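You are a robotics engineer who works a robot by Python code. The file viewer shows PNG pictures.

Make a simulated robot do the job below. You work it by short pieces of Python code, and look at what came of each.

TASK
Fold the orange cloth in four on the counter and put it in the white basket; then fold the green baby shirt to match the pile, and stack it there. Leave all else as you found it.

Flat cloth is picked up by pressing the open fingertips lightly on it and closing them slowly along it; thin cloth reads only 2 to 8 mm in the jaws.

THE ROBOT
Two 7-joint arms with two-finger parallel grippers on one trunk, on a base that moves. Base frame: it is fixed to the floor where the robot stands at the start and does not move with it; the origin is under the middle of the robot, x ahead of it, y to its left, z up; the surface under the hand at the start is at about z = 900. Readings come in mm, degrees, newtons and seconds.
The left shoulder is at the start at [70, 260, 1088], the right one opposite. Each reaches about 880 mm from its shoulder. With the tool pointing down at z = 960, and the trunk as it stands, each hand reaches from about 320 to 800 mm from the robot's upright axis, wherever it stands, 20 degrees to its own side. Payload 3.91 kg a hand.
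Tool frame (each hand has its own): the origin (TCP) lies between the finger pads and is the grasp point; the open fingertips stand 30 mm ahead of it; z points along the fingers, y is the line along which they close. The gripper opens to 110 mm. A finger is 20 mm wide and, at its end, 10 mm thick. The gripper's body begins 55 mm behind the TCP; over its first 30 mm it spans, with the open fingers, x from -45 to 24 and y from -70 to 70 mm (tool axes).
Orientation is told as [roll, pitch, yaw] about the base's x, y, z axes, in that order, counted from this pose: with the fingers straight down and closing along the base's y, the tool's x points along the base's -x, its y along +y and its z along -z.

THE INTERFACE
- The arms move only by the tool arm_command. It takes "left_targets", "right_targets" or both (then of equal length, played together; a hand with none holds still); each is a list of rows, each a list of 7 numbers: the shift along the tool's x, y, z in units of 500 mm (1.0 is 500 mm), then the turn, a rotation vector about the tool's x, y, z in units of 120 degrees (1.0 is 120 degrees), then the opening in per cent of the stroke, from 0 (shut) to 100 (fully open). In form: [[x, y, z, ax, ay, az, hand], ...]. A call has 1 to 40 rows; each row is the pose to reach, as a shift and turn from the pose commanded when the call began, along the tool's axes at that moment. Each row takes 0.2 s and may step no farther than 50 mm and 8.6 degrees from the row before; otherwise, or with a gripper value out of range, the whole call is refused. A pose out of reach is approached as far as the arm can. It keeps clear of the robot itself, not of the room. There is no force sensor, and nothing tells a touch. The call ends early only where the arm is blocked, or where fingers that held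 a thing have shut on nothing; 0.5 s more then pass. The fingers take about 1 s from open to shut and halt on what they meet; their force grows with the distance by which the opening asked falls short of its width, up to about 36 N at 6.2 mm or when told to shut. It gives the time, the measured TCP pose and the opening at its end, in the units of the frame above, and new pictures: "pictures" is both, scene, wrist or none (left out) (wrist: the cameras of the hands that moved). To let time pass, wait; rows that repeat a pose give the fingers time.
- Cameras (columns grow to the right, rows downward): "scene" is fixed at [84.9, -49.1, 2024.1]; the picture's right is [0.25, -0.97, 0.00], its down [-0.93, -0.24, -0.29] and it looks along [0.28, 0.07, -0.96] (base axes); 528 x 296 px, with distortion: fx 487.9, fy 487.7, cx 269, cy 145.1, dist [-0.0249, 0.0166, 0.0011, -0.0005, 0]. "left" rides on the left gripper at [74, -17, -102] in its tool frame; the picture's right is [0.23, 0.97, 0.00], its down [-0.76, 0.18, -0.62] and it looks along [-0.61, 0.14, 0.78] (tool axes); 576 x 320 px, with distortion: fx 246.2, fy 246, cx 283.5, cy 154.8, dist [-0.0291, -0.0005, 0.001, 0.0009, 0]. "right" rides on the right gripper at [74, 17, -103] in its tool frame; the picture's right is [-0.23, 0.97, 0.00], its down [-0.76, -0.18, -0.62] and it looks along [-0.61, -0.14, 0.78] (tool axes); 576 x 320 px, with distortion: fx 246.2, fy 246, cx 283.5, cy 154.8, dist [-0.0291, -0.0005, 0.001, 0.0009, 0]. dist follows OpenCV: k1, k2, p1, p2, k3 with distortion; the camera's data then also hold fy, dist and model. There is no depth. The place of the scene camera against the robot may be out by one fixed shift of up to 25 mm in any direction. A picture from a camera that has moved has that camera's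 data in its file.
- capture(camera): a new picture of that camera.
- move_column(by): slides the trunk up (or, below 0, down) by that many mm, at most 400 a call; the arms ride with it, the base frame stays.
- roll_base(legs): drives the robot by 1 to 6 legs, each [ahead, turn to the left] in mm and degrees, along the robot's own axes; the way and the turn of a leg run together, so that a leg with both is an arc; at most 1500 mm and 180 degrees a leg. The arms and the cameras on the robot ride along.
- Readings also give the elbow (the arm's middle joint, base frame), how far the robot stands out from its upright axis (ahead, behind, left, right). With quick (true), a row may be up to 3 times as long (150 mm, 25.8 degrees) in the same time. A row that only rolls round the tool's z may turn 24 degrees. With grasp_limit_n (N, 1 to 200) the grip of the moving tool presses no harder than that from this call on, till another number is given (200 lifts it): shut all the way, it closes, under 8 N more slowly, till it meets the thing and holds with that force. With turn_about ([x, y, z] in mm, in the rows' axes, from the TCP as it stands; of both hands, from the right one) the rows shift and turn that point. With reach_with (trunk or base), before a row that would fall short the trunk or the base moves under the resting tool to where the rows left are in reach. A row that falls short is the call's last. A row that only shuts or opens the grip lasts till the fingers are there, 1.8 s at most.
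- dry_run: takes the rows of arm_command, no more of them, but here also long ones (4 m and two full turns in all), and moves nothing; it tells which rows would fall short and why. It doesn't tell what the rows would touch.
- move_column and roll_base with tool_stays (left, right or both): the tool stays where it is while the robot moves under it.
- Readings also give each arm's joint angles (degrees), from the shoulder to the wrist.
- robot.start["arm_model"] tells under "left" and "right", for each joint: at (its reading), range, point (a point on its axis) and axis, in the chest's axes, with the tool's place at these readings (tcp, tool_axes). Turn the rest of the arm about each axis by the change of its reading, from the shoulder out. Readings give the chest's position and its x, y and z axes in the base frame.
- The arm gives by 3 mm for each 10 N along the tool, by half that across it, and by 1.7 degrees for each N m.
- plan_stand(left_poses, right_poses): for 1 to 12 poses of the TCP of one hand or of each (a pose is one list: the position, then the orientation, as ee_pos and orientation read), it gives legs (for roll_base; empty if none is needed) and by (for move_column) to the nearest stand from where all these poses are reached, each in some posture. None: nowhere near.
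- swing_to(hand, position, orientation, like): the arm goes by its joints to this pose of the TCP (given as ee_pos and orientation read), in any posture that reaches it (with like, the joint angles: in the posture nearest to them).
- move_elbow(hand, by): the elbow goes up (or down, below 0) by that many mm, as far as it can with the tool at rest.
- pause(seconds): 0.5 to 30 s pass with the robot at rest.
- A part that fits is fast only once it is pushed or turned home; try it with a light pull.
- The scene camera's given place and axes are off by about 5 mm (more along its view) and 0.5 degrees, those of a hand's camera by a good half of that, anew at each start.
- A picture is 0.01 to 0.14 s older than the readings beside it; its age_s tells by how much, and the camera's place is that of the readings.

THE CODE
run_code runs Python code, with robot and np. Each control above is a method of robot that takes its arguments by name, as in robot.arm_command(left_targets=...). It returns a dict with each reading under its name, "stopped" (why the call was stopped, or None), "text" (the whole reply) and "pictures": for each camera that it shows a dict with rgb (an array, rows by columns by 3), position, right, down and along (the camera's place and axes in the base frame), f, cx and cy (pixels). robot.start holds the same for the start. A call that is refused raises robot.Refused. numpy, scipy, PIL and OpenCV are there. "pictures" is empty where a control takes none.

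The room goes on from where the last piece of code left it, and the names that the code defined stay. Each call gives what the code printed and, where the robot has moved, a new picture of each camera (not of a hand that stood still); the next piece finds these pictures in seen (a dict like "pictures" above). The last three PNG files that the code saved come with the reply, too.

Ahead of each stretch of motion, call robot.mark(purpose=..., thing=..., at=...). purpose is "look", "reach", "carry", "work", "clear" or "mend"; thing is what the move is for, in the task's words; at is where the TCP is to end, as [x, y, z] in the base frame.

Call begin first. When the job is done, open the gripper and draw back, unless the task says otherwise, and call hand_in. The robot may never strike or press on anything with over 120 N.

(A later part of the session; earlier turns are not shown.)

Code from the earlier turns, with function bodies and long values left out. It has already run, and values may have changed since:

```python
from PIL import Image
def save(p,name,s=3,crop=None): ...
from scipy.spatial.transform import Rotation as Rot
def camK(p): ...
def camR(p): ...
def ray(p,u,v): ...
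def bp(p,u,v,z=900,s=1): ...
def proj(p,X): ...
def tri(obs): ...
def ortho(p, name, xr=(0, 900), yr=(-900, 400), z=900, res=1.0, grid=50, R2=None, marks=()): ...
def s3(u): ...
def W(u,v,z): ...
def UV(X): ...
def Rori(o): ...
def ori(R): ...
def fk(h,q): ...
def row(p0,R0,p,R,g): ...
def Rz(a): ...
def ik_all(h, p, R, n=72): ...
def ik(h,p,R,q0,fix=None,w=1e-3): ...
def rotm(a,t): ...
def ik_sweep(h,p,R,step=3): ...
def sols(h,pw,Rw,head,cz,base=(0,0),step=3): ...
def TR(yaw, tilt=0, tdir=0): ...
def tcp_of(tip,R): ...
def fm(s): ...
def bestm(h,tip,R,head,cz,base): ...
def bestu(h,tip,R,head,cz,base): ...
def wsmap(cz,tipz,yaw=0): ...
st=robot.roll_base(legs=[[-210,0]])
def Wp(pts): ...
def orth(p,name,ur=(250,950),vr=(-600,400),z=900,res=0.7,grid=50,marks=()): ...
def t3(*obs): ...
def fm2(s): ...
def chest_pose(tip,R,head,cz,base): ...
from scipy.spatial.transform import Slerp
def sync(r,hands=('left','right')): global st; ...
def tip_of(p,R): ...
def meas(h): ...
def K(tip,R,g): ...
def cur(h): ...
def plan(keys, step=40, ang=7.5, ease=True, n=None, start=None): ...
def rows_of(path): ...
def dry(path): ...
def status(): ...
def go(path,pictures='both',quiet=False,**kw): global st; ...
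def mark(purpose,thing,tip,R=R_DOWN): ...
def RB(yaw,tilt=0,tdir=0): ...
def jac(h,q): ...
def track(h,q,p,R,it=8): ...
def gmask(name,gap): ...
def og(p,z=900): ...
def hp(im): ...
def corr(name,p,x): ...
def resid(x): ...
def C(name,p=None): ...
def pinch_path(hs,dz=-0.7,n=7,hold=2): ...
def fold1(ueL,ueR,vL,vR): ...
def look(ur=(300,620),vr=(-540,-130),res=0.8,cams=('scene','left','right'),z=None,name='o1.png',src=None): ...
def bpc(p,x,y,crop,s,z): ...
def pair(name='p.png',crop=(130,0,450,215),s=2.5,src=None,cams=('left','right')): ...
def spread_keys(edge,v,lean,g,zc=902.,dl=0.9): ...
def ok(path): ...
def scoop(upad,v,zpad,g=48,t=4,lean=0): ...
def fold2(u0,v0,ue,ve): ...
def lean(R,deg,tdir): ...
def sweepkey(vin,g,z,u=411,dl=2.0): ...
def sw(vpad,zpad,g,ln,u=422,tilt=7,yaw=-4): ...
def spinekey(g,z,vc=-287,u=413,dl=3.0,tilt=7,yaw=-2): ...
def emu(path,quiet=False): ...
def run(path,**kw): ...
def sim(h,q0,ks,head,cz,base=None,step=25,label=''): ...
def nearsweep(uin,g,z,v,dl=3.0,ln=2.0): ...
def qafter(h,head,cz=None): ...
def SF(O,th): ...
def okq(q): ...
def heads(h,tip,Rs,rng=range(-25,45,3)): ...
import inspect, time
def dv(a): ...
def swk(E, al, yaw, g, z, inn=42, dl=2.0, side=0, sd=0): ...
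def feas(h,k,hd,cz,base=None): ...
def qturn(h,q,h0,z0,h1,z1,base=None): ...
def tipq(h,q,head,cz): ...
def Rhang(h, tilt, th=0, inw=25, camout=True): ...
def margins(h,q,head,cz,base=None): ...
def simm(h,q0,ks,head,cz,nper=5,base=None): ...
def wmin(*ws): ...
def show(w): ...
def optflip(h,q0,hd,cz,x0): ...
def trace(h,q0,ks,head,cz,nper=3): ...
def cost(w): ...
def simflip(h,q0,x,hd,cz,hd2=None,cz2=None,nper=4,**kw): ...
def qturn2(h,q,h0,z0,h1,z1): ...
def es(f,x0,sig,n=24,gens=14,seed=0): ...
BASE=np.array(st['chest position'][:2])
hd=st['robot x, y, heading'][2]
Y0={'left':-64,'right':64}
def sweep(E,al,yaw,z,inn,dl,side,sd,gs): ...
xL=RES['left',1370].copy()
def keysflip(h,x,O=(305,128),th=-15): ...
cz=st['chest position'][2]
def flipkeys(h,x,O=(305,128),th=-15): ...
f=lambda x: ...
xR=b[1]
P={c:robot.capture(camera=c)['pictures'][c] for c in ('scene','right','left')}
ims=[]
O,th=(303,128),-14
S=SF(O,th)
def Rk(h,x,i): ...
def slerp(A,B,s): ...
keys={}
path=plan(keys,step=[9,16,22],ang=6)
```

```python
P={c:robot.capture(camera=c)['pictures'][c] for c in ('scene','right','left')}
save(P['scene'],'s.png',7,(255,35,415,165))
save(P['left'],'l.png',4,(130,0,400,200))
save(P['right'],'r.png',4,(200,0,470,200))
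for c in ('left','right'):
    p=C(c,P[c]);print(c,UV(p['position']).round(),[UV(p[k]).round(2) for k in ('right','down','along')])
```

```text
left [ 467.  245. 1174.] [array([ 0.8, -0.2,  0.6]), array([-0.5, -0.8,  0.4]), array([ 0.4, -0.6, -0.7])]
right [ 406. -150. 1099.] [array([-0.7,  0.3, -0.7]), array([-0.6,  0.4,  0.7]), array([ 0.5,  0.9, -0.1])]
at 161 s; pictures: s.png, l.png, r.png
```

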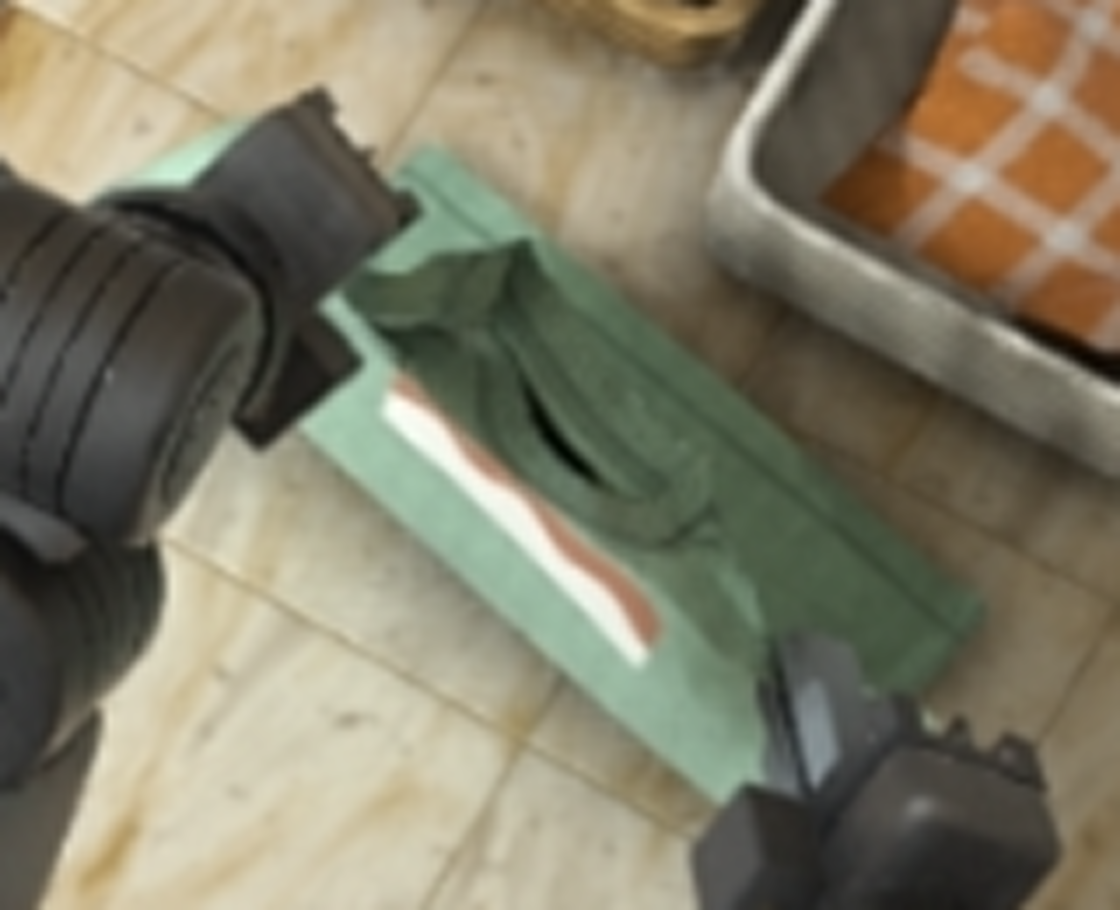

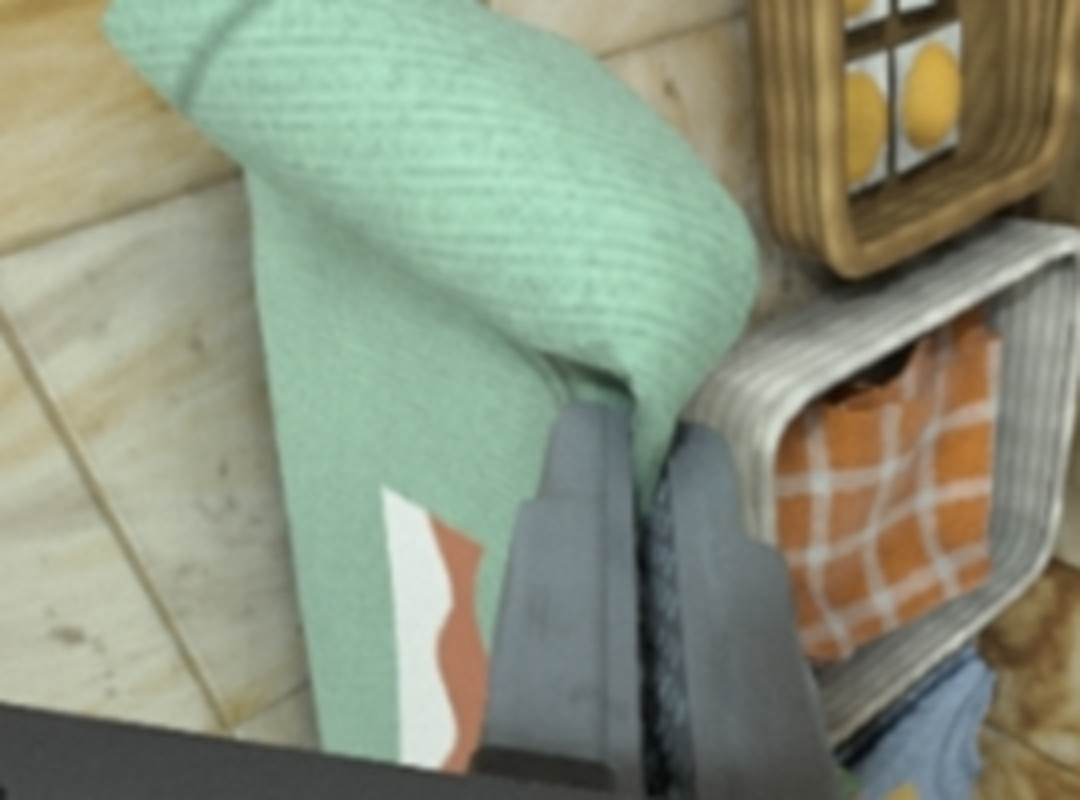

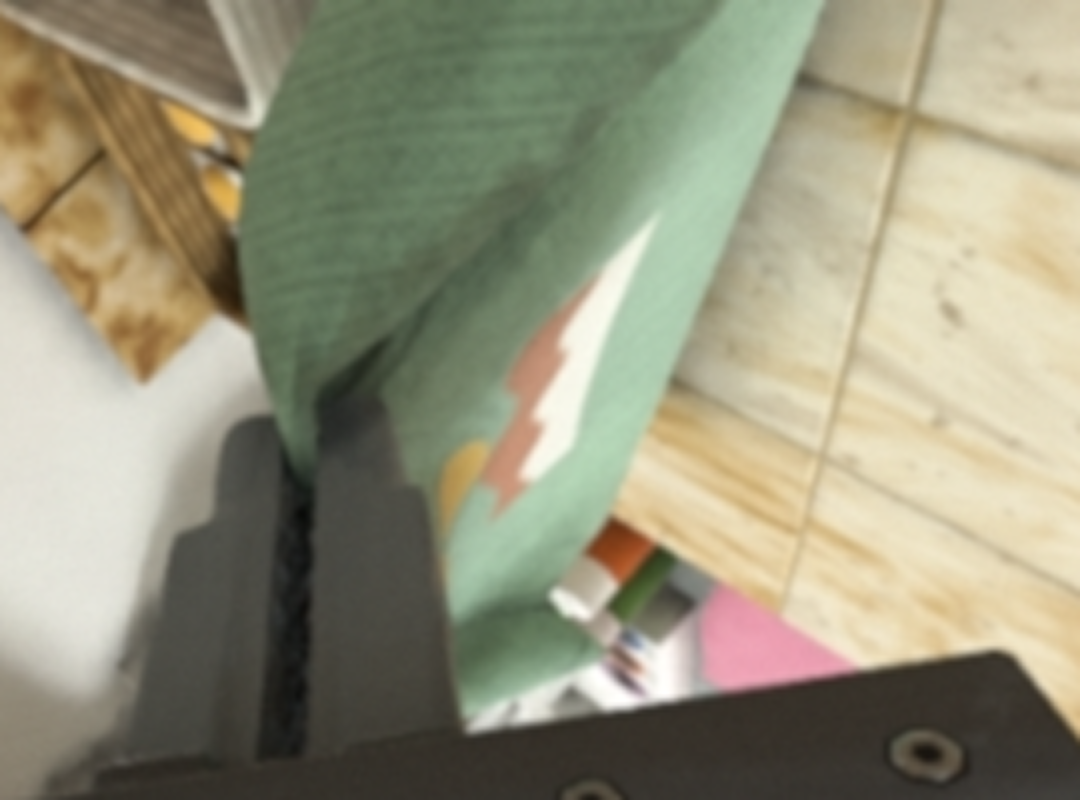

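```python
cs={c:C(c,P[c]) for c in P}
try:
    X=tri([(cs['left'],156,5),(cs['right'],352.5,161.5)]);print(X, UV(X[0]) if isinstance(X,tuple) else UV(X))
except Exception as e: print(e)
for x,y in ((435,145),(985,600)): print('hem',UV(bp(cs['scene'],255+x/7,35+y/7,903)).round())
```

```text
(array([559.8,  77.6, 994.6]), [1.3595039655489953, 1.3595039655490793]) [512.7 237.9 994.6]
hem [670. 181. 903.]
hem [616. -70. 903.]
at 161 s; pictures: none, as the robot has not moved
```

```python
qR=np.array(st['right_joint angles']);qL=np.array(st['left_joint angles'])
def lay2(h,x):
    s=1 if h=='left' else -1
    return [K(S(145,100*s,990),TR(x[2],x[0],x[1]),0),K(S(72,100*s,906),TR(x[5],x[3],x[4]),0)]
out={}
for h,q,x0 in (('left',qL,[25,0,-140,18,-5,-140.]),('right',qR,[38,20,112,28,25,112.])):
    x0=np.array(x0)
    f=lambda x:2*cost(simm(h,q,lay2(h,x),hd,cz,4)[1])+np.sum(((x-x0)/np.tile([15,25,8],2))**2)
    b=es(f,x0,np.tile([10,15,6],2),n=24,gens=12);out[h]=b[1];print(h,round(b[0]),b[1].round());trace(h,q,lay2(h,b[1]),hd,cz)
```

```text
left 5 [  40.   27. -139.   21.   12. -140.]
   left [468. 190. 990.] [ 19.  22. -38. 120. -21. -98. -92.] elbow [ 119.  307. 1050.] J2:6 err:15 J6:17 J4:22
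   left [397. 208. 906.] [  -1.    0.   -3.  118.  -10.  -96. -140.] elbow [  33.  157. 1001.] J2:10 err:15 J6:18 J4:22
right 3 [ 45.  37. 112.  38.  39. 113.]
   right [420.  -4. 990.] [ 30.  15. -64. 122. -44. -88.  16.] elbow [ 331. -378. 1062.] wall:11 cam:14 err:15 cnt:15
   right [349.  14. 906.] [ 36.  11. -86. 113. -43. -85.  34.] elbow [ 352. -346. 1076.] cam:14 err:15 cnt:16 wall:17
at 161 s; pictures: none, as the robot has not moved
```

```python
out['left']=np.array([33,16,-138,21,12,-140.]);trace('left',qL,lay2('left',out['left']),hd,cz)
path=plan({h:lay2(h,out[h])[:1] for h in ('right','left')},step=18,ang=5)
run(path,pictures='both')
P=st['pictures']
save(P['scene'],'s.png',5,(215,35,425,205))
save(np.hstack([P[c]['rgb'] for c in ('left','right')]),'p.png',1.5)
```

```text
left [468. 190. 990.] [  10.    7.  -16.  120.  -14.  -97. -120.] elbow [  94.  209. 1014.] J2:4 err:15 J6:17 J4:22
   left [397. 208. 906.] [  -1.   -0.   -2.  118.  -11.  -96. -139.] elbow [  33.  153. 1001.] J2:10 err:15 J6:18 J4:22
t 162.9 stopped None base [-35.6, -110.3, -4.2] cz 1379.4
  left tip [467.4 189.2 989.1] cmd [467.9 190.  990. ] ori [15.9, 29.3, -150.6] gap 3.6 q [  10    8  -17  120  -13  -97 -120] elbow [  93.  213. 1014.]
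  right tip [420.2  -3.8 990.9] cmd [419.5  -4.1 990. ] ori [-44.4, -10.4, 99.3] gap 3.6 q [ 29  14 -64 123 -44 -88  15] elbow [ 329. -377. 1060.]
at 163 s; pictures: scene, right, left, s.png, p.png
```

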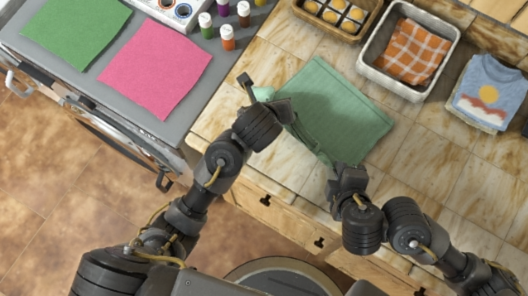

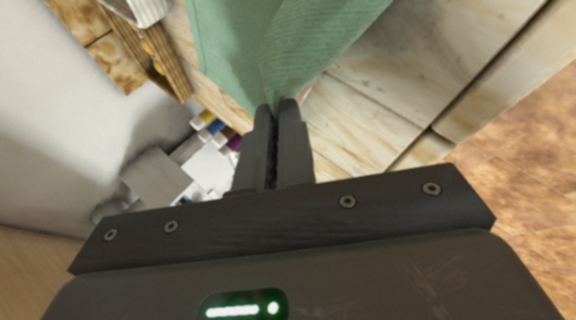

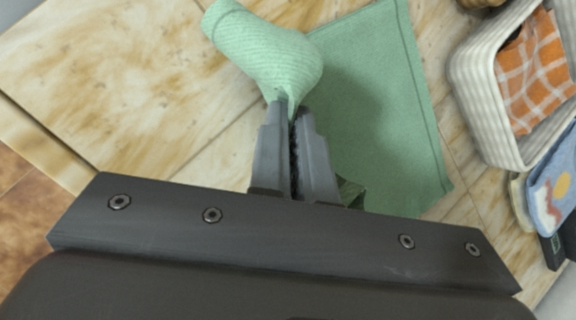

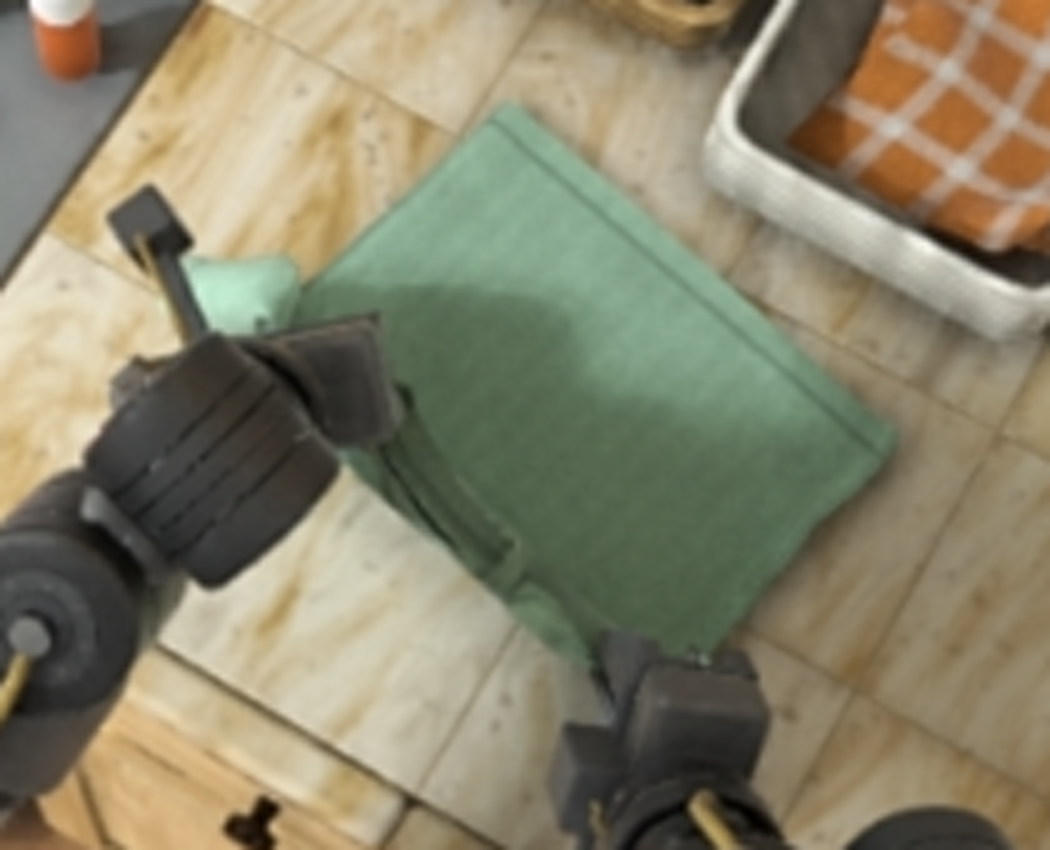

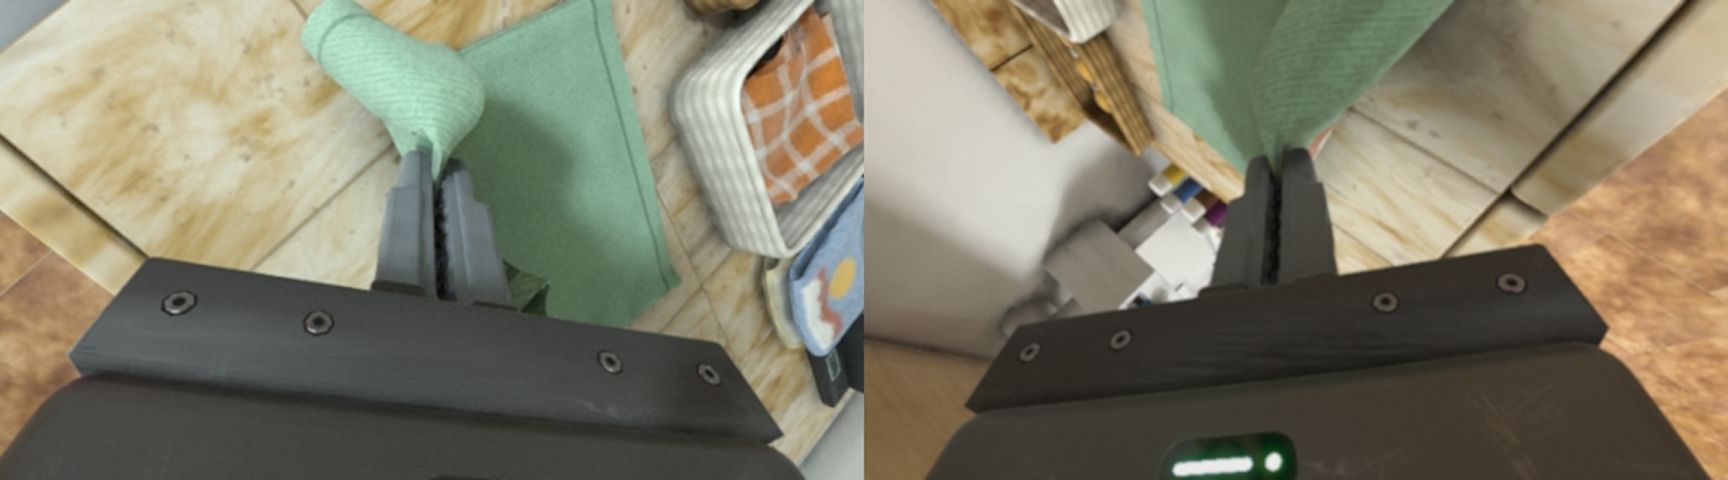

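```python
keys={}
for h,s in (('right',-1),('left',1)):
    k1=lay2(h,out[h])[1]
    keys[h]=[K(S(88,100*s,930),slerp(cur(h)[1],k1[1],.8),0)]
path=plan(keys,step=14,ang=5)
run(path,pictures='both')
P=st['pictures']
save(P['scene'],'s.png',5,(195,45,415,235))
save(np.hstack([P[c]['rgb'] for c in ('left','right')]),'p.png',1.5)
```

```text
t 165.3 stopped None base [-35.6, -110.3, -4.2] cz 1379.3
  left tip [412.3 203.2 929.3] cmd [412.6 203.7 930. ] ori [11.3, 20.6, -154.4] gap 3.6 q [   1    1   -6  120  -10  -97 -136] elbow [  46.  165. 1002.]
  right tip [364.5  10.7 930.2] cmd [364.2   9.7 930. ] ori [-37.7, -9.9, 99.1] gap 3.6 q [ 31  12 -76 116 -44 -88  25] elbow [ 330. -358. 1060.]
at 165 s; pictures: scene, right, left, s.png, p.png
```

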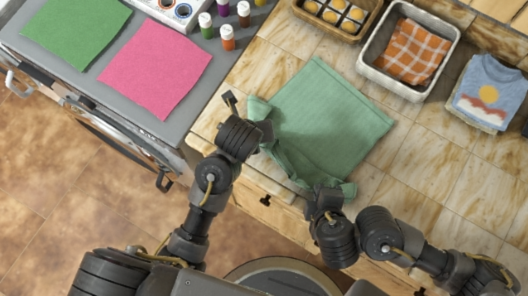

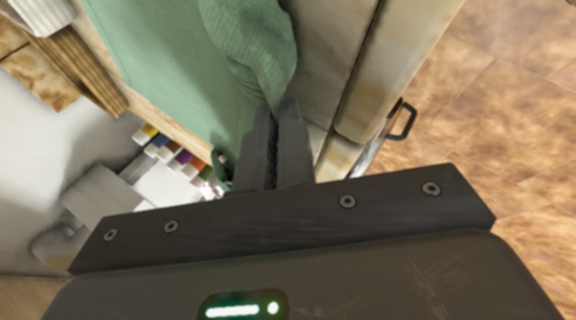

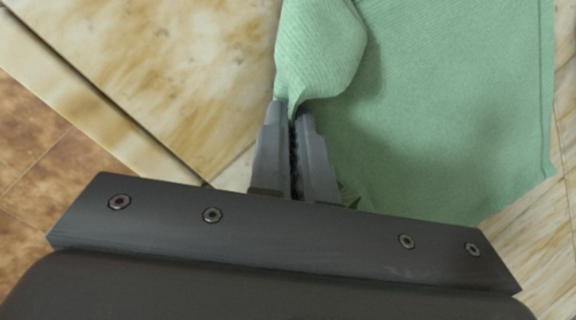

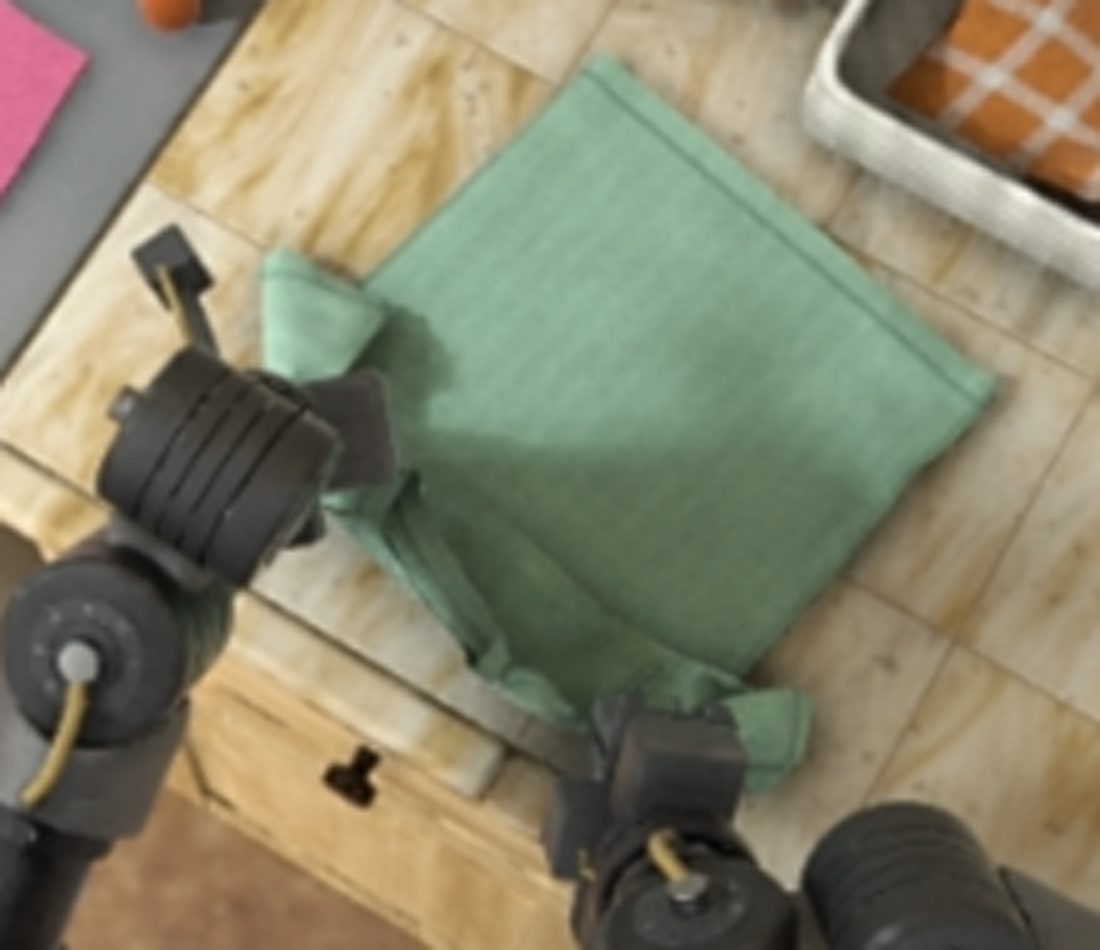

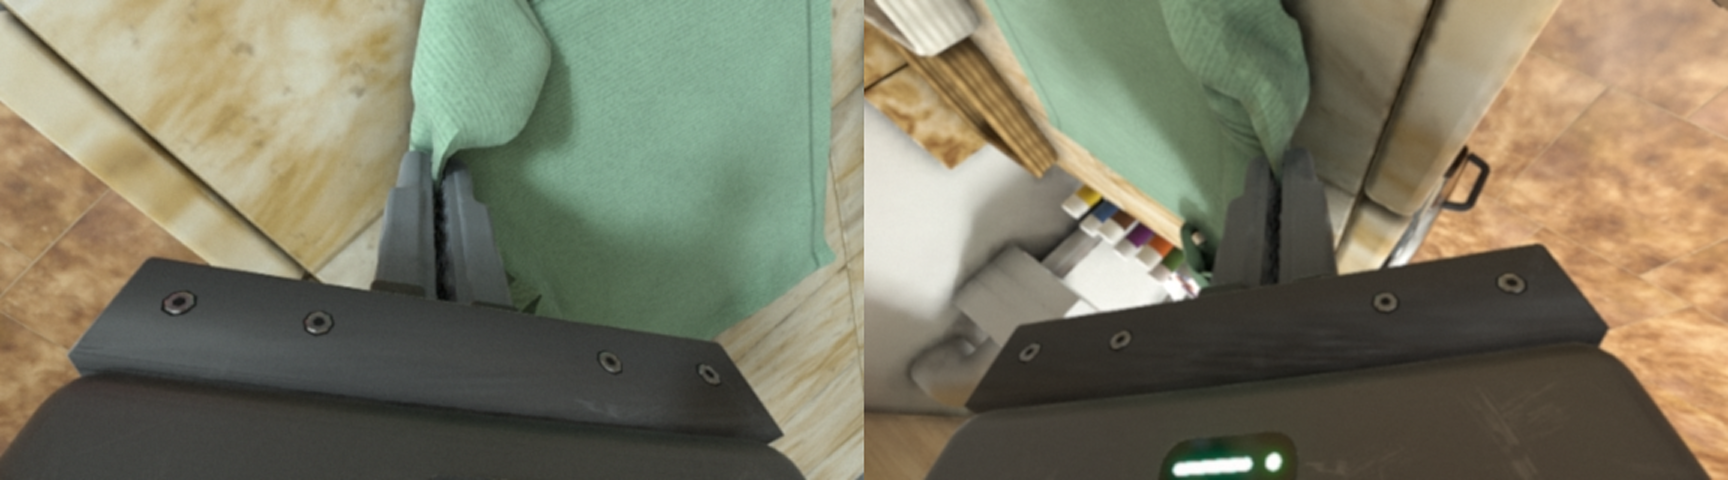

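```python
def yfar(R,d):
    y=UV(R[:,1]);return y if y[:2]@dv(d)>0 else -y
def byfinger(P_,R,g,d):
    # key for which the finger on side d (direction in uv) has its inner tip edge at P_
    return K(np.array(P_,float)-yfar(R,d)*g/2,R,g/1.1)
def lowest(k):
    t,R,g=k;g=g*1.1
    return min((t+UV(R[:,1])*s*(g/2+e)+UV(R[:,0])*x)[2] for s in(-1,1) for e in(0,10) for x in(-10,10))
keys={'right':[byfinger(S(76,-100,927),TR(95,30,52),46,0)],'left':[byfinger(S(76,100,921),TR(-128,19,8),46,-30)]}
path=plan(keys,n=5,ease=False)
print({h:[round(lowest(k)) for k in path[h]] for h in path});emu(path)
mark('clear','green baby shirt',keys['right'][0][0],keys['right'][0][1])
run(path,pictures='both')
P=st['pictures']
save(P['scene'],'s.png',5,(195,45,415,235))
save(np.hstack([P[c]['rgb'] for c in ('left','right')]),'p.png',1.5)
```

```text
{'right': [917, 913, 910, 907, 904], 'left': [921, 917, 914, 910, 906]}
right OK elbow v min -361.0 end [ 177. -339. 1004.] wrist v min -146.0 cab 355.0 cnt 57.0 err 0.0 margin 26.0 q end [  5.   3. -47. 117. -39. -88.   6.]
left OK elbow v min 138.0 end [  37.  138. 1001.] wrist v min 189.0 cab 325.0 cnt 134.0 err 0.0 margin 15.0 q end [  -1.   -3.    2.  120.   -5. -100. -138.]
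t 166.9 stopped None base [-35.6, -110.3, -4.2] cz 1379.4
  left tip [383.5 220.2 915.4] cmd [383.7 220.9 915.8] ori [13.6, 13.4, -143.3] gap 45.5 q [  -1   -4    2  120   -5 -100 -139] elbow [  37.  136. 1001.]
  right tip [331.   13.2 919.3] cmd [330.9  12.2 919.2] ori [-21.5, -21.2, 81.9] gap 45.9 q [  5   3 -48 117 -38 -89   6] elbow [ 179. -339. 1004.]
at 167 s; pictures: scene, right, left, s.png, p.png
```

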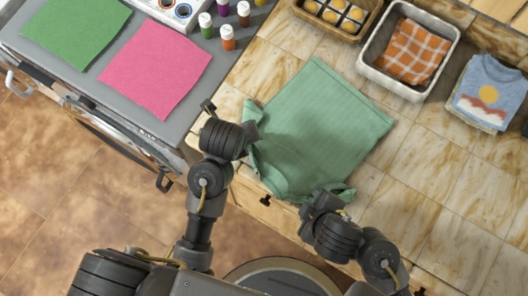

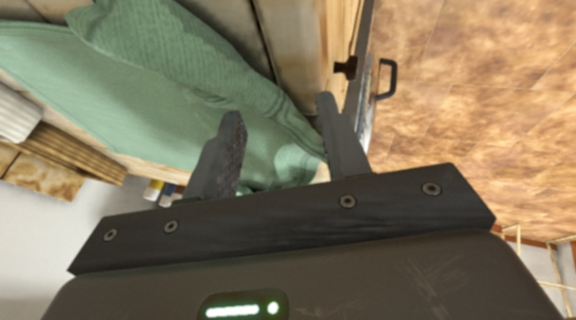

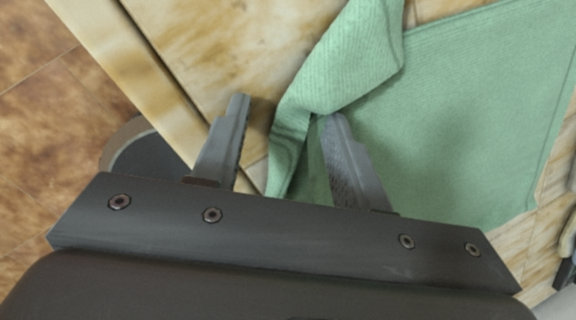

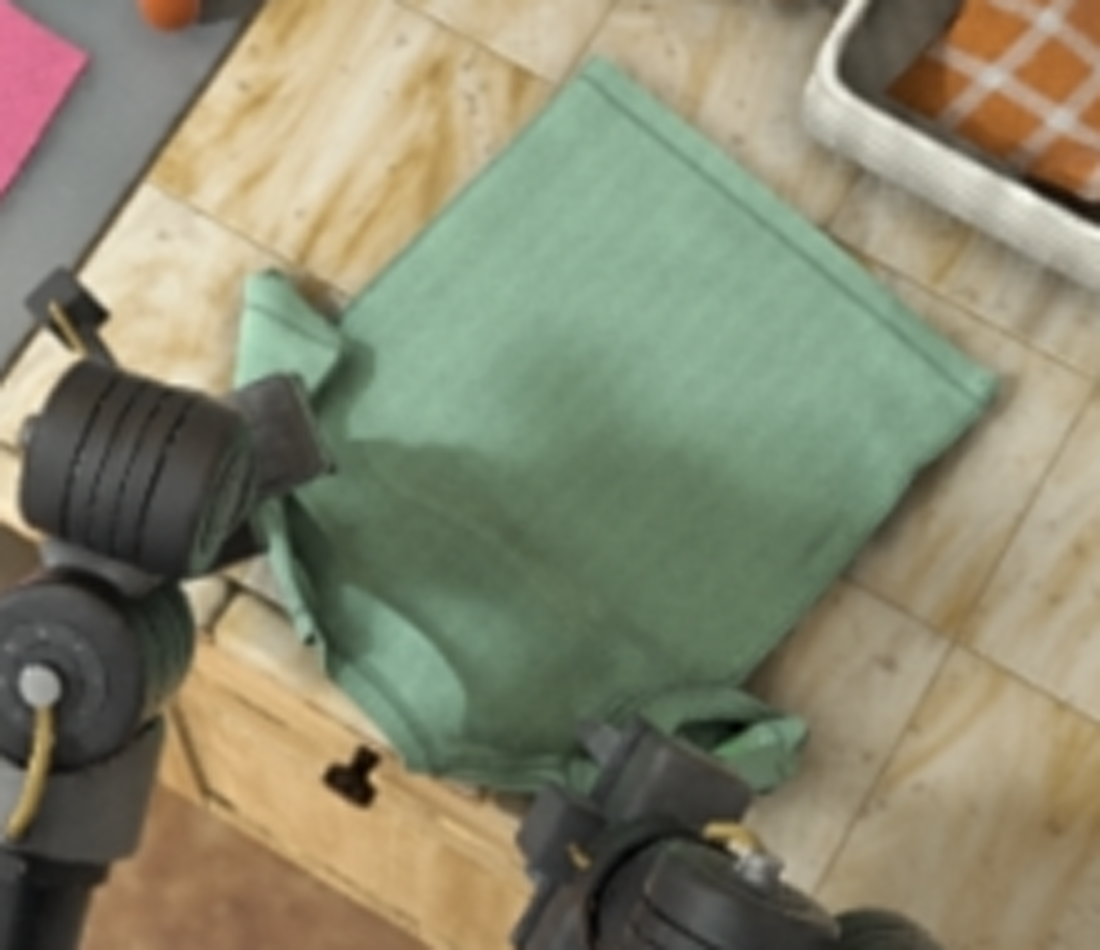

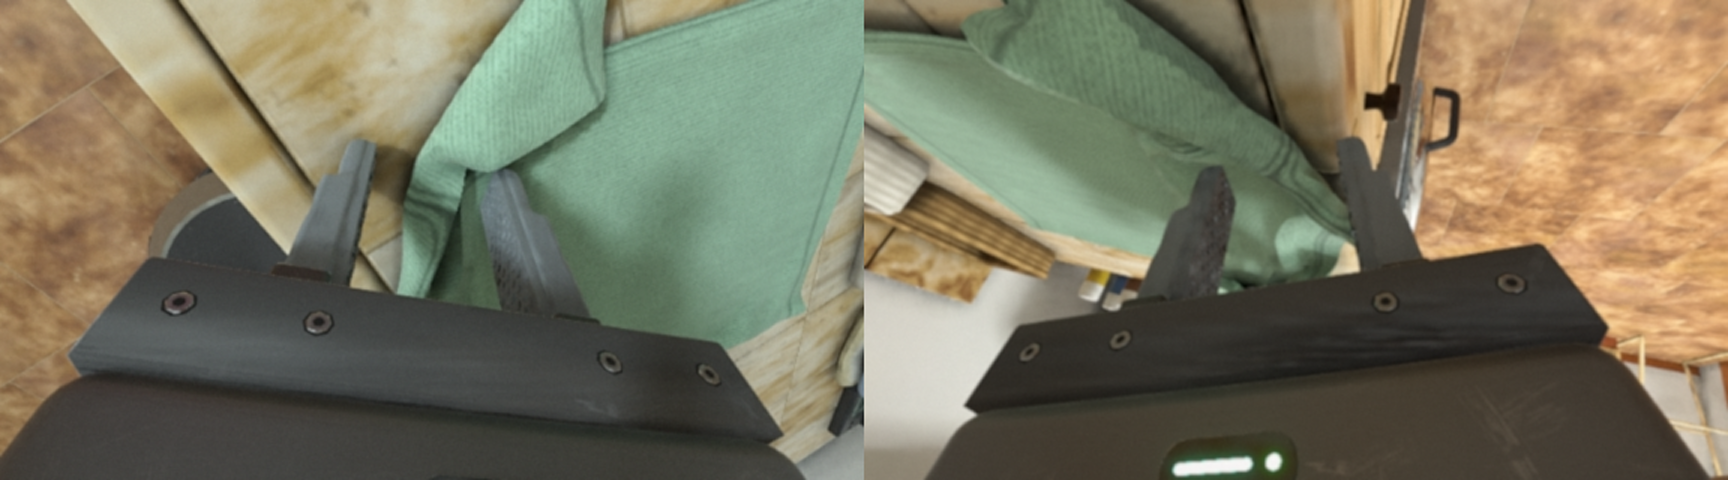

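```python
P={c:robot.capture(camera=c)['pictures'][c] for c in ('scene','right','left')};cs={c:C(c,P[c]) for c in P}
a=orth(cs['scene'],None,(260,700),(-160,340),908,0.55,50);Image.fromarray(a).save('o1.png')
a=np.hstack([orth(cs['left'],None,(300,540),(100,330),z,0.4,20) for z in (905,920)]);Image.fromarray(a).save('o2.png')
a=np.hstack([orth(cs['right'],None,(280,480),(-120,110),z,0.4,20) for z in (905,920)]);Image.fromarray(a).save('o3.png')
for c in ('left','right'): print(c,UV(cs[c]['position']).round())
```

```text
left [ 366.  284. 1053.]
right [ 278. -112. 1002.]
at 167 s; pictures: o1.png, o2.png, o3.png
```

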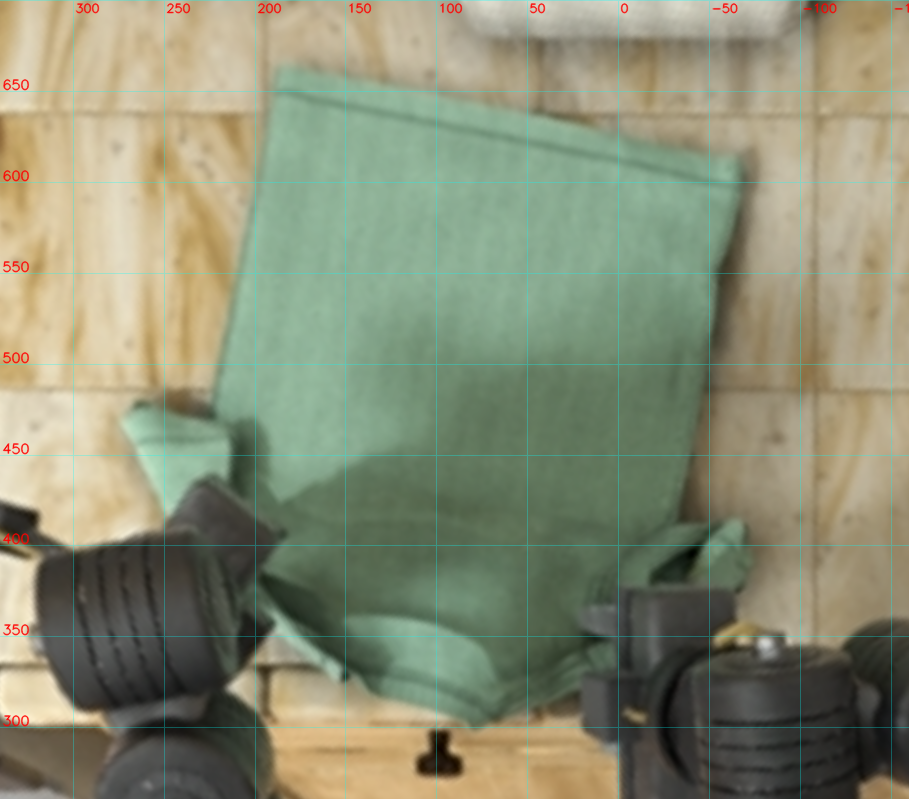

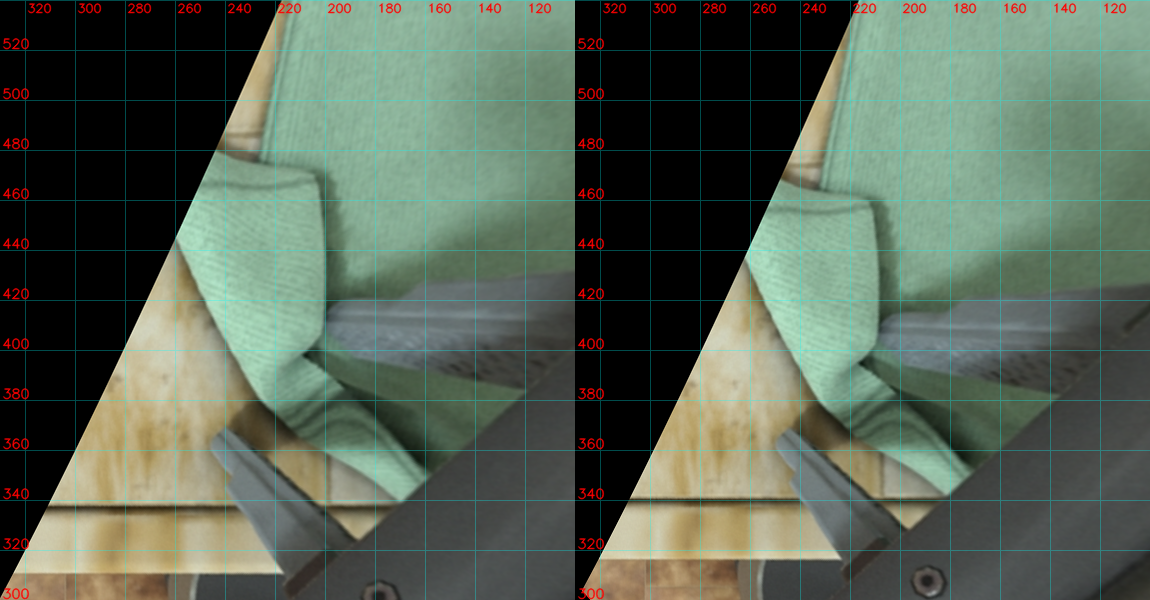

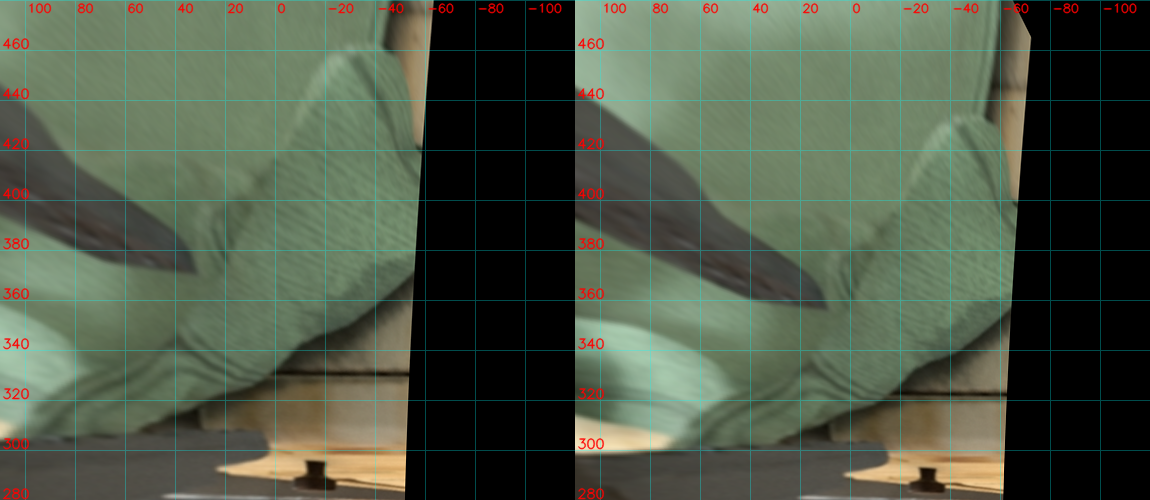

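```python
def bestsol(h,k,hd,cz,step=8):
    L=[(min(margins(h,x['q'],hd,cz).values()),x['q']) for x in sols(h,tcp_of(k[0],k[1]),k[1],hd,cz,BASE,step=step)]
    return max(L,key=lambda x:x[0],default=(-99,np.zeros(7)))
def reachsol(h,q0,k,hd,cz): 
    q,w=simm(h,q0,[k],hd,cz,8);return q,w
qR=qafter('right',hd,1429);qL=qafter('left',hd,1429);print(qR.round(),qL.round())
for h,q0,A_,B_,d,yaws in (('left',qL,(425,190,908),(383,272,908),-52,(-142,-120)),('right',qR,(385,12,908),(325,-45,908),39,(95,115))):
    for yaw in yaws:
        for lat in (-20,0,20):
            for fw in (0,8):
                R=lean(TR(yaw,lat,yaw),fw,yaw+90 if h=='left' else yaw-90)
                k1,k2=byfinger(A_,R,75,d),byfinger(B_,R,75,d)
                q,w=simm(h,q0,[k1,k2],hd,1429,6)
                print(h,yaw,lat,fw,'static',round(bestsol(h,k1,hd,1429)[0]),round(bestsol(h,k2,hd,1429)[0]),'dyn',q.round(),show(w))
```

```text
[ 19.  12. -68. 110. -30. -78.  21.] [  -4.   -3.    2.  113.   -5.  -91. -138.]
left -142 -20 0 static 22 20 dyn [  -4.    9.    1.  112.  -11.  -90. -143.] J2:11 err:15 J6:22 J7:27
left -142 -20 8 static 18 32 dyn [  -3.   -7.   22.  112.  -17.  -85. -159.] J2:3 J7:11 err:15 J6:25
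left -142 0 0 static 9 8 dyn [   8.   -1.   15.  102.  -10. -109. -160.] J6:6 J2:7 J7:10 err:15
left -142 0 8 static 14 17 dyn [   9.   -8.   27.  102.  -10. -107. -171.] J7:-1 J2:1 J6:8 err:15
left -142 20 0 static 13 13 dyn [  19.   -0.   20.   85.   -7. -115. -165.] err:-59 J6:0 J2:3 J7:5
left -142 20 8 static 13 13 dyn [  19.   -3.   29.   85.   -8. -115. -172.] err:-45 J7:-2 J2:-0 J6:0
left -120 -20 0 static 14 18 dyn [  -1.   19.  -17.  111.   -1.  -97. -112.] J2:13 J6:14 err:15 cam:26
left -120 -20 8 static 23 27 dyn [  -6.   14.   -9.  113.   -0.  -88. -119.] J2:12 err:15 J6:23 cam:27
left -120 0 0 static 10 6 dyn [   5.    0.   10.  104.   -2. -109. -141.] J6:6 J2:8 err:15 J7:29
left -120 0 8 static 20 15 dyn [   4.   -7.   21.  106.   -2. -104. -151.] J2:3 J6:11 err:15 J7:19
left -120 20 0 static 14 11 dyn [  16.   -3.   24.   90.   -1. -115. -153.] err:-53 J6:0 J2:2 J7:17
left -120 20 8 static 21 23 dyn [  16.   -7.   33.   92.   -1. -115. -161.] err:-25 J2:-2 J6:0 J7:9
right 95 -20 0 static -99 -99 dyn [   5.  -12.  -44.   93.  -30. -115.   -8.] err:-89 cam:-13 J2:-11 J6:0
right 95 -20 8 static -9 -99 dyn [   6.   -9.  -52.   94.  -32. -115.    1.] err:-63 cam:-13 J2:-7 J6:0
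right 95 0 0 static 6 5 dyn [  -7.  -17.  -22.  105.  -52. -113.  -12.] cam:-11 J2:-9 J6:2 err:15
right 95 0 8 static 7 3 dyn [  -4.   -6.  -37.  107.  -47. -108.   -1.] cam:-6 J2:-2 J6:7 err:15
right 95 20 0 static 17 10 dyn [-17. -23.  -0. 114. -51. -97. -40.] err:-134 J2:-13 cam:3 J5:11
right 95 20 8 static 20 16 dyn [-14. -14. -10. 113. -73. -88.  -6.] J2:-4 J5:7 cam:14 err:15
right 115 -20 0 static -99 -99 dyn [   4.   -9.  -47.   97.  -37. -115.  -21.] err:-75 cam:-13 J2:-8 J6:0
right 115 -20 8 static 2 -99 dyn [   5.   -5.  -52.   99.  -42. -115.   -9.] err:-40 cam:-13 J2:-3 J6:0
right 115 0 0 static 5 5 dyn [  -9.  -21.  -14.  106.  -63. -115.  -30.] J2:-12 cam:-10 J6:0 err:12
right 115 0 8 static 9 9 dyn [  -8.  -11.  -25.  109.  -61. -107.  -20.] cam:-5 J2:-4 J6:8 err:15
right 115 20 0 static 20 16 dyn [ -15.  -23.   -2.  113.  -30. -104.  -77.] err:-339 J2:-13 cam:-1 J5:0
right 115 20 8 static 19 15 dyn [-18. -23.   5. 115. -48. -96. -70.] err:-270 J2:-13 J5:-4 cam:2
at 167 s; pictures: none, as the robot has not moved
```

```python
def corners(k,s):
    t,R,g=k;g=g*1.1
    return np.array([t+UV(R[:,1])*s*(g/2+e)+UV(R[:,0])*x for e in(0,10) for x in(-10,10)])
def padkey(P_,R,g,d):
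    # finger on side d has its lowest corner at height P_[2]
    k=byfinger(P_,R,g,d);s=1 if UV(R[:,1])[:2]@dv(d)>0 else -1
    dz=P_[2]-corners(k,s)[:,2].min();k=K(k[0]+[0,0,dz],R,k[2])
    return k,corners(k,-s)[:,2].min()
def ploughkeys(h,x):
    A_,B_,d={'left':((424,190,907),(380,274,906),-52),'right':((382,10,908),(326,-48,906),30)}[h]
    o=[padkey(A_,TR(x[2],x[0],x[1]),72,d),padkey(B_,TR(x[5],x[3],x[4]),72,d)]
    return [a for a,b in o],min(b for a,b in o)
PX={}
for czz in (1379.4,1429):
  for h,x0 in (('left',[16,40,-135,16,40,-135.]),('right',[20,100,100,20,100,100.])):
    q0=qafter(h,hd,czz);x0=np.array(x0)
    def f(x):
        ks,zl=ploughkeys(h,x);return 2*cost(simm(h,q0,ks,hd,czz,4)[1])+np.sum(((x-x0)/np.tile([12,40,20],2))**2)+max(0,905-zl)**2*3
    b=es(f,x0,np.tile([8,20,12],2),n=32,gens=14);PX[h,round(czz)]=b[1];ks,zl=ploughkeys(h,b[1]);print(czz,h,round(b[0]),b[1].round(),'near z',zl.round());trace(h,q0,ks,hd,czz)
```

```text
1379.4 left 2 [  23.   42. -136.   20.   43. -141.] near z 906.0
   left [399. 216. 910.] [   5.   14.  -21.  116.  -15. -102. -112.] elbow [  55.  244. 1014.] J2:9 J6:13 err:15 J4:22
   left [357. 302. 911.] [  -2.    7.    2.  119.  -11. -101. -144.] elbow [  18.  207. 1004.] J6:13 err:15 J2:17 J4:23
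1379.4 right 57 [20. 63. 55. 21. 69. 63.] near z 909.0
   right [352.  30. 914.] [  1. -12. -34. 108. -24. -98.  15.] elbow [ 137. -256. 1013.] J2:-2 cam:4 err:15 cnt:17
   right [294. -32. 911.] [-13.  -9. -29. 123. -27. -97.   0.] elbow [  49. -295. 1012.] J2:-1 cam:4 err:15 J6:17
1429 left 1 [  19.   46. -134.   16.   42. -137.] near z 906.0
   left [398. 215. 910.] [   6.   15.  -25.  108.   -6.  -97. -115.] elbow [  55.  247. 1064.] J2:10 err:15 J6:18 cnt:29
   left [355. 300. 909.] [  -3.    7.    2.  111.   -8.  -94. -142.] elbow [  12.  202. 1053.] err:15 J2:17 J6:19 J7:28
1429 right 58 [15. 74. 41. 20. 75. 70.] near z 908.0
   right [358.  37. 917.] [  4. -13. -32.  97. -22. -94.  27.] elbow [ 151. -247. 1066.] J2:-3 cam:8 err:15 cnt:20
   right [292. -36. 911.] [-14.  -9. -23. 115. -38. -90.  -1.] elbow [  48. -298. 1061.] J2:-2 cam:8 err:15 J6:21
at 167 s; pictures: none, as the robot has not moved
```

```python
def ploughkeys(h,x):
    A_,B_,d,g={'left':((424,190,907),(380,274,906),-52,72),'right':((380,4,912),(330,-48,908),30,60)}[h]
    o=[padkey(A_,TR(x[2],x[0],x[1]),g,d),padkey(B_,TR(x[5],x[3],x[4]),g,d)]
    return [a for a,b in o],min(b for a,b in o)
for czz in (1379.4,1429):
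  for h,x0 in (('right',[26,70,85,26,70,85.]),):
    q0=qafter(h,hd,czz);x0=np.array(x0)
    def f(x):
        ks,zl=ploughkeys(h,x);return 2*cost(simm(h,q0,ks,hd,czz,4)[1])+np.sum(((x-x0)/np.tile([12,40,20],2))**2)+max(0,904.5-zl)**2*3
    b=es(f,x0,np.tile([8,20,12],2),n=40,gens=20);PX[h,round(czz)]=b[1];ks,zl=ploughkeys(h,b[1]);print(czz,h,round(b[0]),b[1].round(),'near z',zl.round());trace(h,q0,ks,hd,czz)
for h in ('right','left'):
    k=cur(h);print(h,[(x['q'].round().astype(int).tolist(),x['e'].round().astype(int).tolist()) for x in sols(h,tcp_of(k[0],k[1]),k[1],hd,1429,BASE,step=10)])
```

```text
1379.4 right 4 [31. 54. 64. 30. 58. 63.] near z 905.0
   right [353.  18. 914.] [  5.   3. -47. 114. -27. -85.  24.] elbow [ 179. -341. 1004.] J2:13 cam:14 cnt:15 err:15
   right [303. -34. 912.] [ -7.   6. -41. 125. -27. -85.  19.] elbow [ 106. -377. 1001.] J2:13 err:15 cnt:16 cam:17
1429 right 2 [28. 60. 70. 26. 63. 67.] near z 906.0
   right [352.  15. 914.] [  6.   4. -45. 106. -34. -77.  24.] elbow [ 183. -347. 1054.] J2:14 err:15 wall:18 cnt:20
   right [302. -36. 911.] [ -6.   6. -38. 116. -39. -80.  24.] elbow [ 116. -377. 1050.] J2:14 err:15 wall:17 cam:22
right [([-15, -19, -40, 108, 57, -66, -111], [28, -231, 1083]), ([-11, -13, -47, 108, 58, -69, -101], [57, -263, 1067]), ([-7, -7, -53, 108, 56, -72, -91], [85, -289, 1057]), ([-3, -3, -58, 108, 53, -74, -81], [110, -310, 1052]), ([0, 0, -62, 109, 48, -75, -71], [132, -327, 1050]), ([2, 3, -64, 109, 42, -76, -61], [151, -341, 1051]), ([4, 5, -66, 110, 35, -77, -51], [167, -353, 1052]), ([6, 7, -67, 110, 27, -78, -41], [182, -363, 1054]), ([8, 9, -67, 110, 18, -78, -31], [195, -370, 1056]), ([10, 10, -67, 110, 8, -78, -21], [208, -376, 1059]), ([12, 11, -67, 110, -1, -78, -11], [220, -379, 1062]), ([14, 12, -67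, 110, -11, -78, -1], [233, -380, 1066]), ([16, 12, -67, 110, -20, -78, 9], [247, -379, 1070]), ([18, 12, -68, 110, -29, -78, 19], [262, -376, 1076]), ([21, 12, -69, 109, -37, -77, 29], [278, -372, 1082]), ([25, 12, -72, 109, -44, -76, 39], [296, -366, 1091]), ([29, 12, -75, 109, -50, -75, 49], [317, -359, 1102]), ([33, 11, -80, 108, -54, -73, 59], [340, -350, 1117]), ([39, 10, -87, 108, -57, -71, 69], [366, -338, 1137]), ([46, 9, -95, 108, -58, -68, 79], [392, -321, 1162]), ([53, 6, -104, 108, -56, -65, 89], [418, -297, 1195]), ([61, 2, -115, 108, -53, -62, 99], [437, -266, 1234]), ([69, -4, -125, 109, -48, -58, 109], [447, -226, 1276]), ([76, -12, -136, 109, -42, -55, 119], [443, -179, 1320]), ([83, -22, -147, 109, -35, -52, 129], [422, -129, 1359])]
left [([1, 7, -21, 111, 53, -92, -171], [35, 198, 1053]), ([-2, 5, -14, 112, 35, -91, -161], [23, 179, 1051]), ([-3, 2, -7, 113, 18, -91, -151], [18, 162, 1050]), ([-4, -1, -1, 113, 1, -91, -141], [18, 145, 1050]), ([-3, -4, 6, 113, -17, -91, -131], [24, 130, 1050]), ([-2, -7, 13, 113, -34, -91, -121], [36, 117, 1052]), ([0, -10, 20, 112, -51, -92, -111], [53, 105, 1055]), ([4, -13, 27, 110, -69, -93, -101], [77, 93, 1060]), ([42, 41, -71, 110, -71, -52, -1], [166, 421, 1210]), ([65, 40, -107, 111, -53, -46, 9], [229, 430, 1290]), ([82, 31, -136, 112, -35, -41, 19], [293, 396, 1359])]
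at 167 s; pictures: none, as the robot has not moved
```

```python
RR=TR(100,30,52);RL1=TR(-136,23,42);RL2=TR(-141,20,43)
kr=[padkey((314,10,932),TR(96,30,52),44,200)[0],padkey((362,16,936),RR,36,200)[0],padkey((396,6,908),RR,30,200)[0],padkey((340,-52,910),TR(92,30,52),30,200)[0],padkey((326,-66,928),TR(90,30,52),30,200)[0]]
l0=cur('left')
kl=[padkey((405,200,917),slerp(l0[1],RL1,.3),54,-52)[0],padkey((415,194,912),slerp(l0[1],RL1,.7),66,-52)[0],padkey((424,190,907),RL1,72,-52)[0],padkey((384,268,908),RL2,72,-52)[0],padkey((372,290,928),RL2,72,-52)[0]]
path=plan({'right':kr,'left':kl},step=[16,24,18,15,16],ang=6)
print({h:[round(lowest(k)) for k in path[h]] for h in path});emu(path);dry(path)
trace('right',np.array(st['right_joint angles']),kr,hd,1379.4);
```

```text
{'right': [913, 928, 933, 936, 933, 918, 908, 908, 908, 909, 909, 909, 910, 914, 923, 928], 'left': [906, 906, 906, 906, 906, 905, 906, 906, 907, 907, 907, 907, 908, 913, 923, 928]}
right OK elbow v min -331.0 end [  40. -302. 1013.] wrist v min -213.0 cab 324.0 cnt 96.0 err 0.0 margin 14.0 q end [-16.  -9. -18. 130. -36. -90. -29.]
left OK elbow v min 146.0 end [  25.  198. 1003.] wrist v min 159.0 cab 331.0 cnt 128.0 err 0.0 margin 11.0 q end [  -1.    5.    7.  123.  -10. -104. -151.]
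dry 16 rows: every row is in reach
   right [335.  11. 947.] [ -0.  -3. -39. 121. -39. -94.  -7.] elbow [ 139. -309. 1003.] J2:7 cam:8 err:15 cnt:16
   right [379.  18. 950.] [  1.  -8. -31. 116. -39. -93. -20.] elbow [ 144. -278. 1008.] J2:2 cam:9 err:15 J6:22
   right [410.   7. 921.] [  4.  -6. -28. 110. -39. -86. -20.] elbow [ 162. -293. 1007.] J2:2 cam:10 err:15 cnt:19
   right [354. -52. 922.] [-10.  -4. -23. 124. -38. -87. -21.] elbow [  77. -323. 1004.] J2:4 cam:15 err:15 J4:18
   right [340. -67. 940.] [-15.  -9. -19. 130. -36. -90. -29.] elbow [  41. -304. 1013.] J2:1 cam:12 J4:12 err:15
at 167 s; pictures: scene
```

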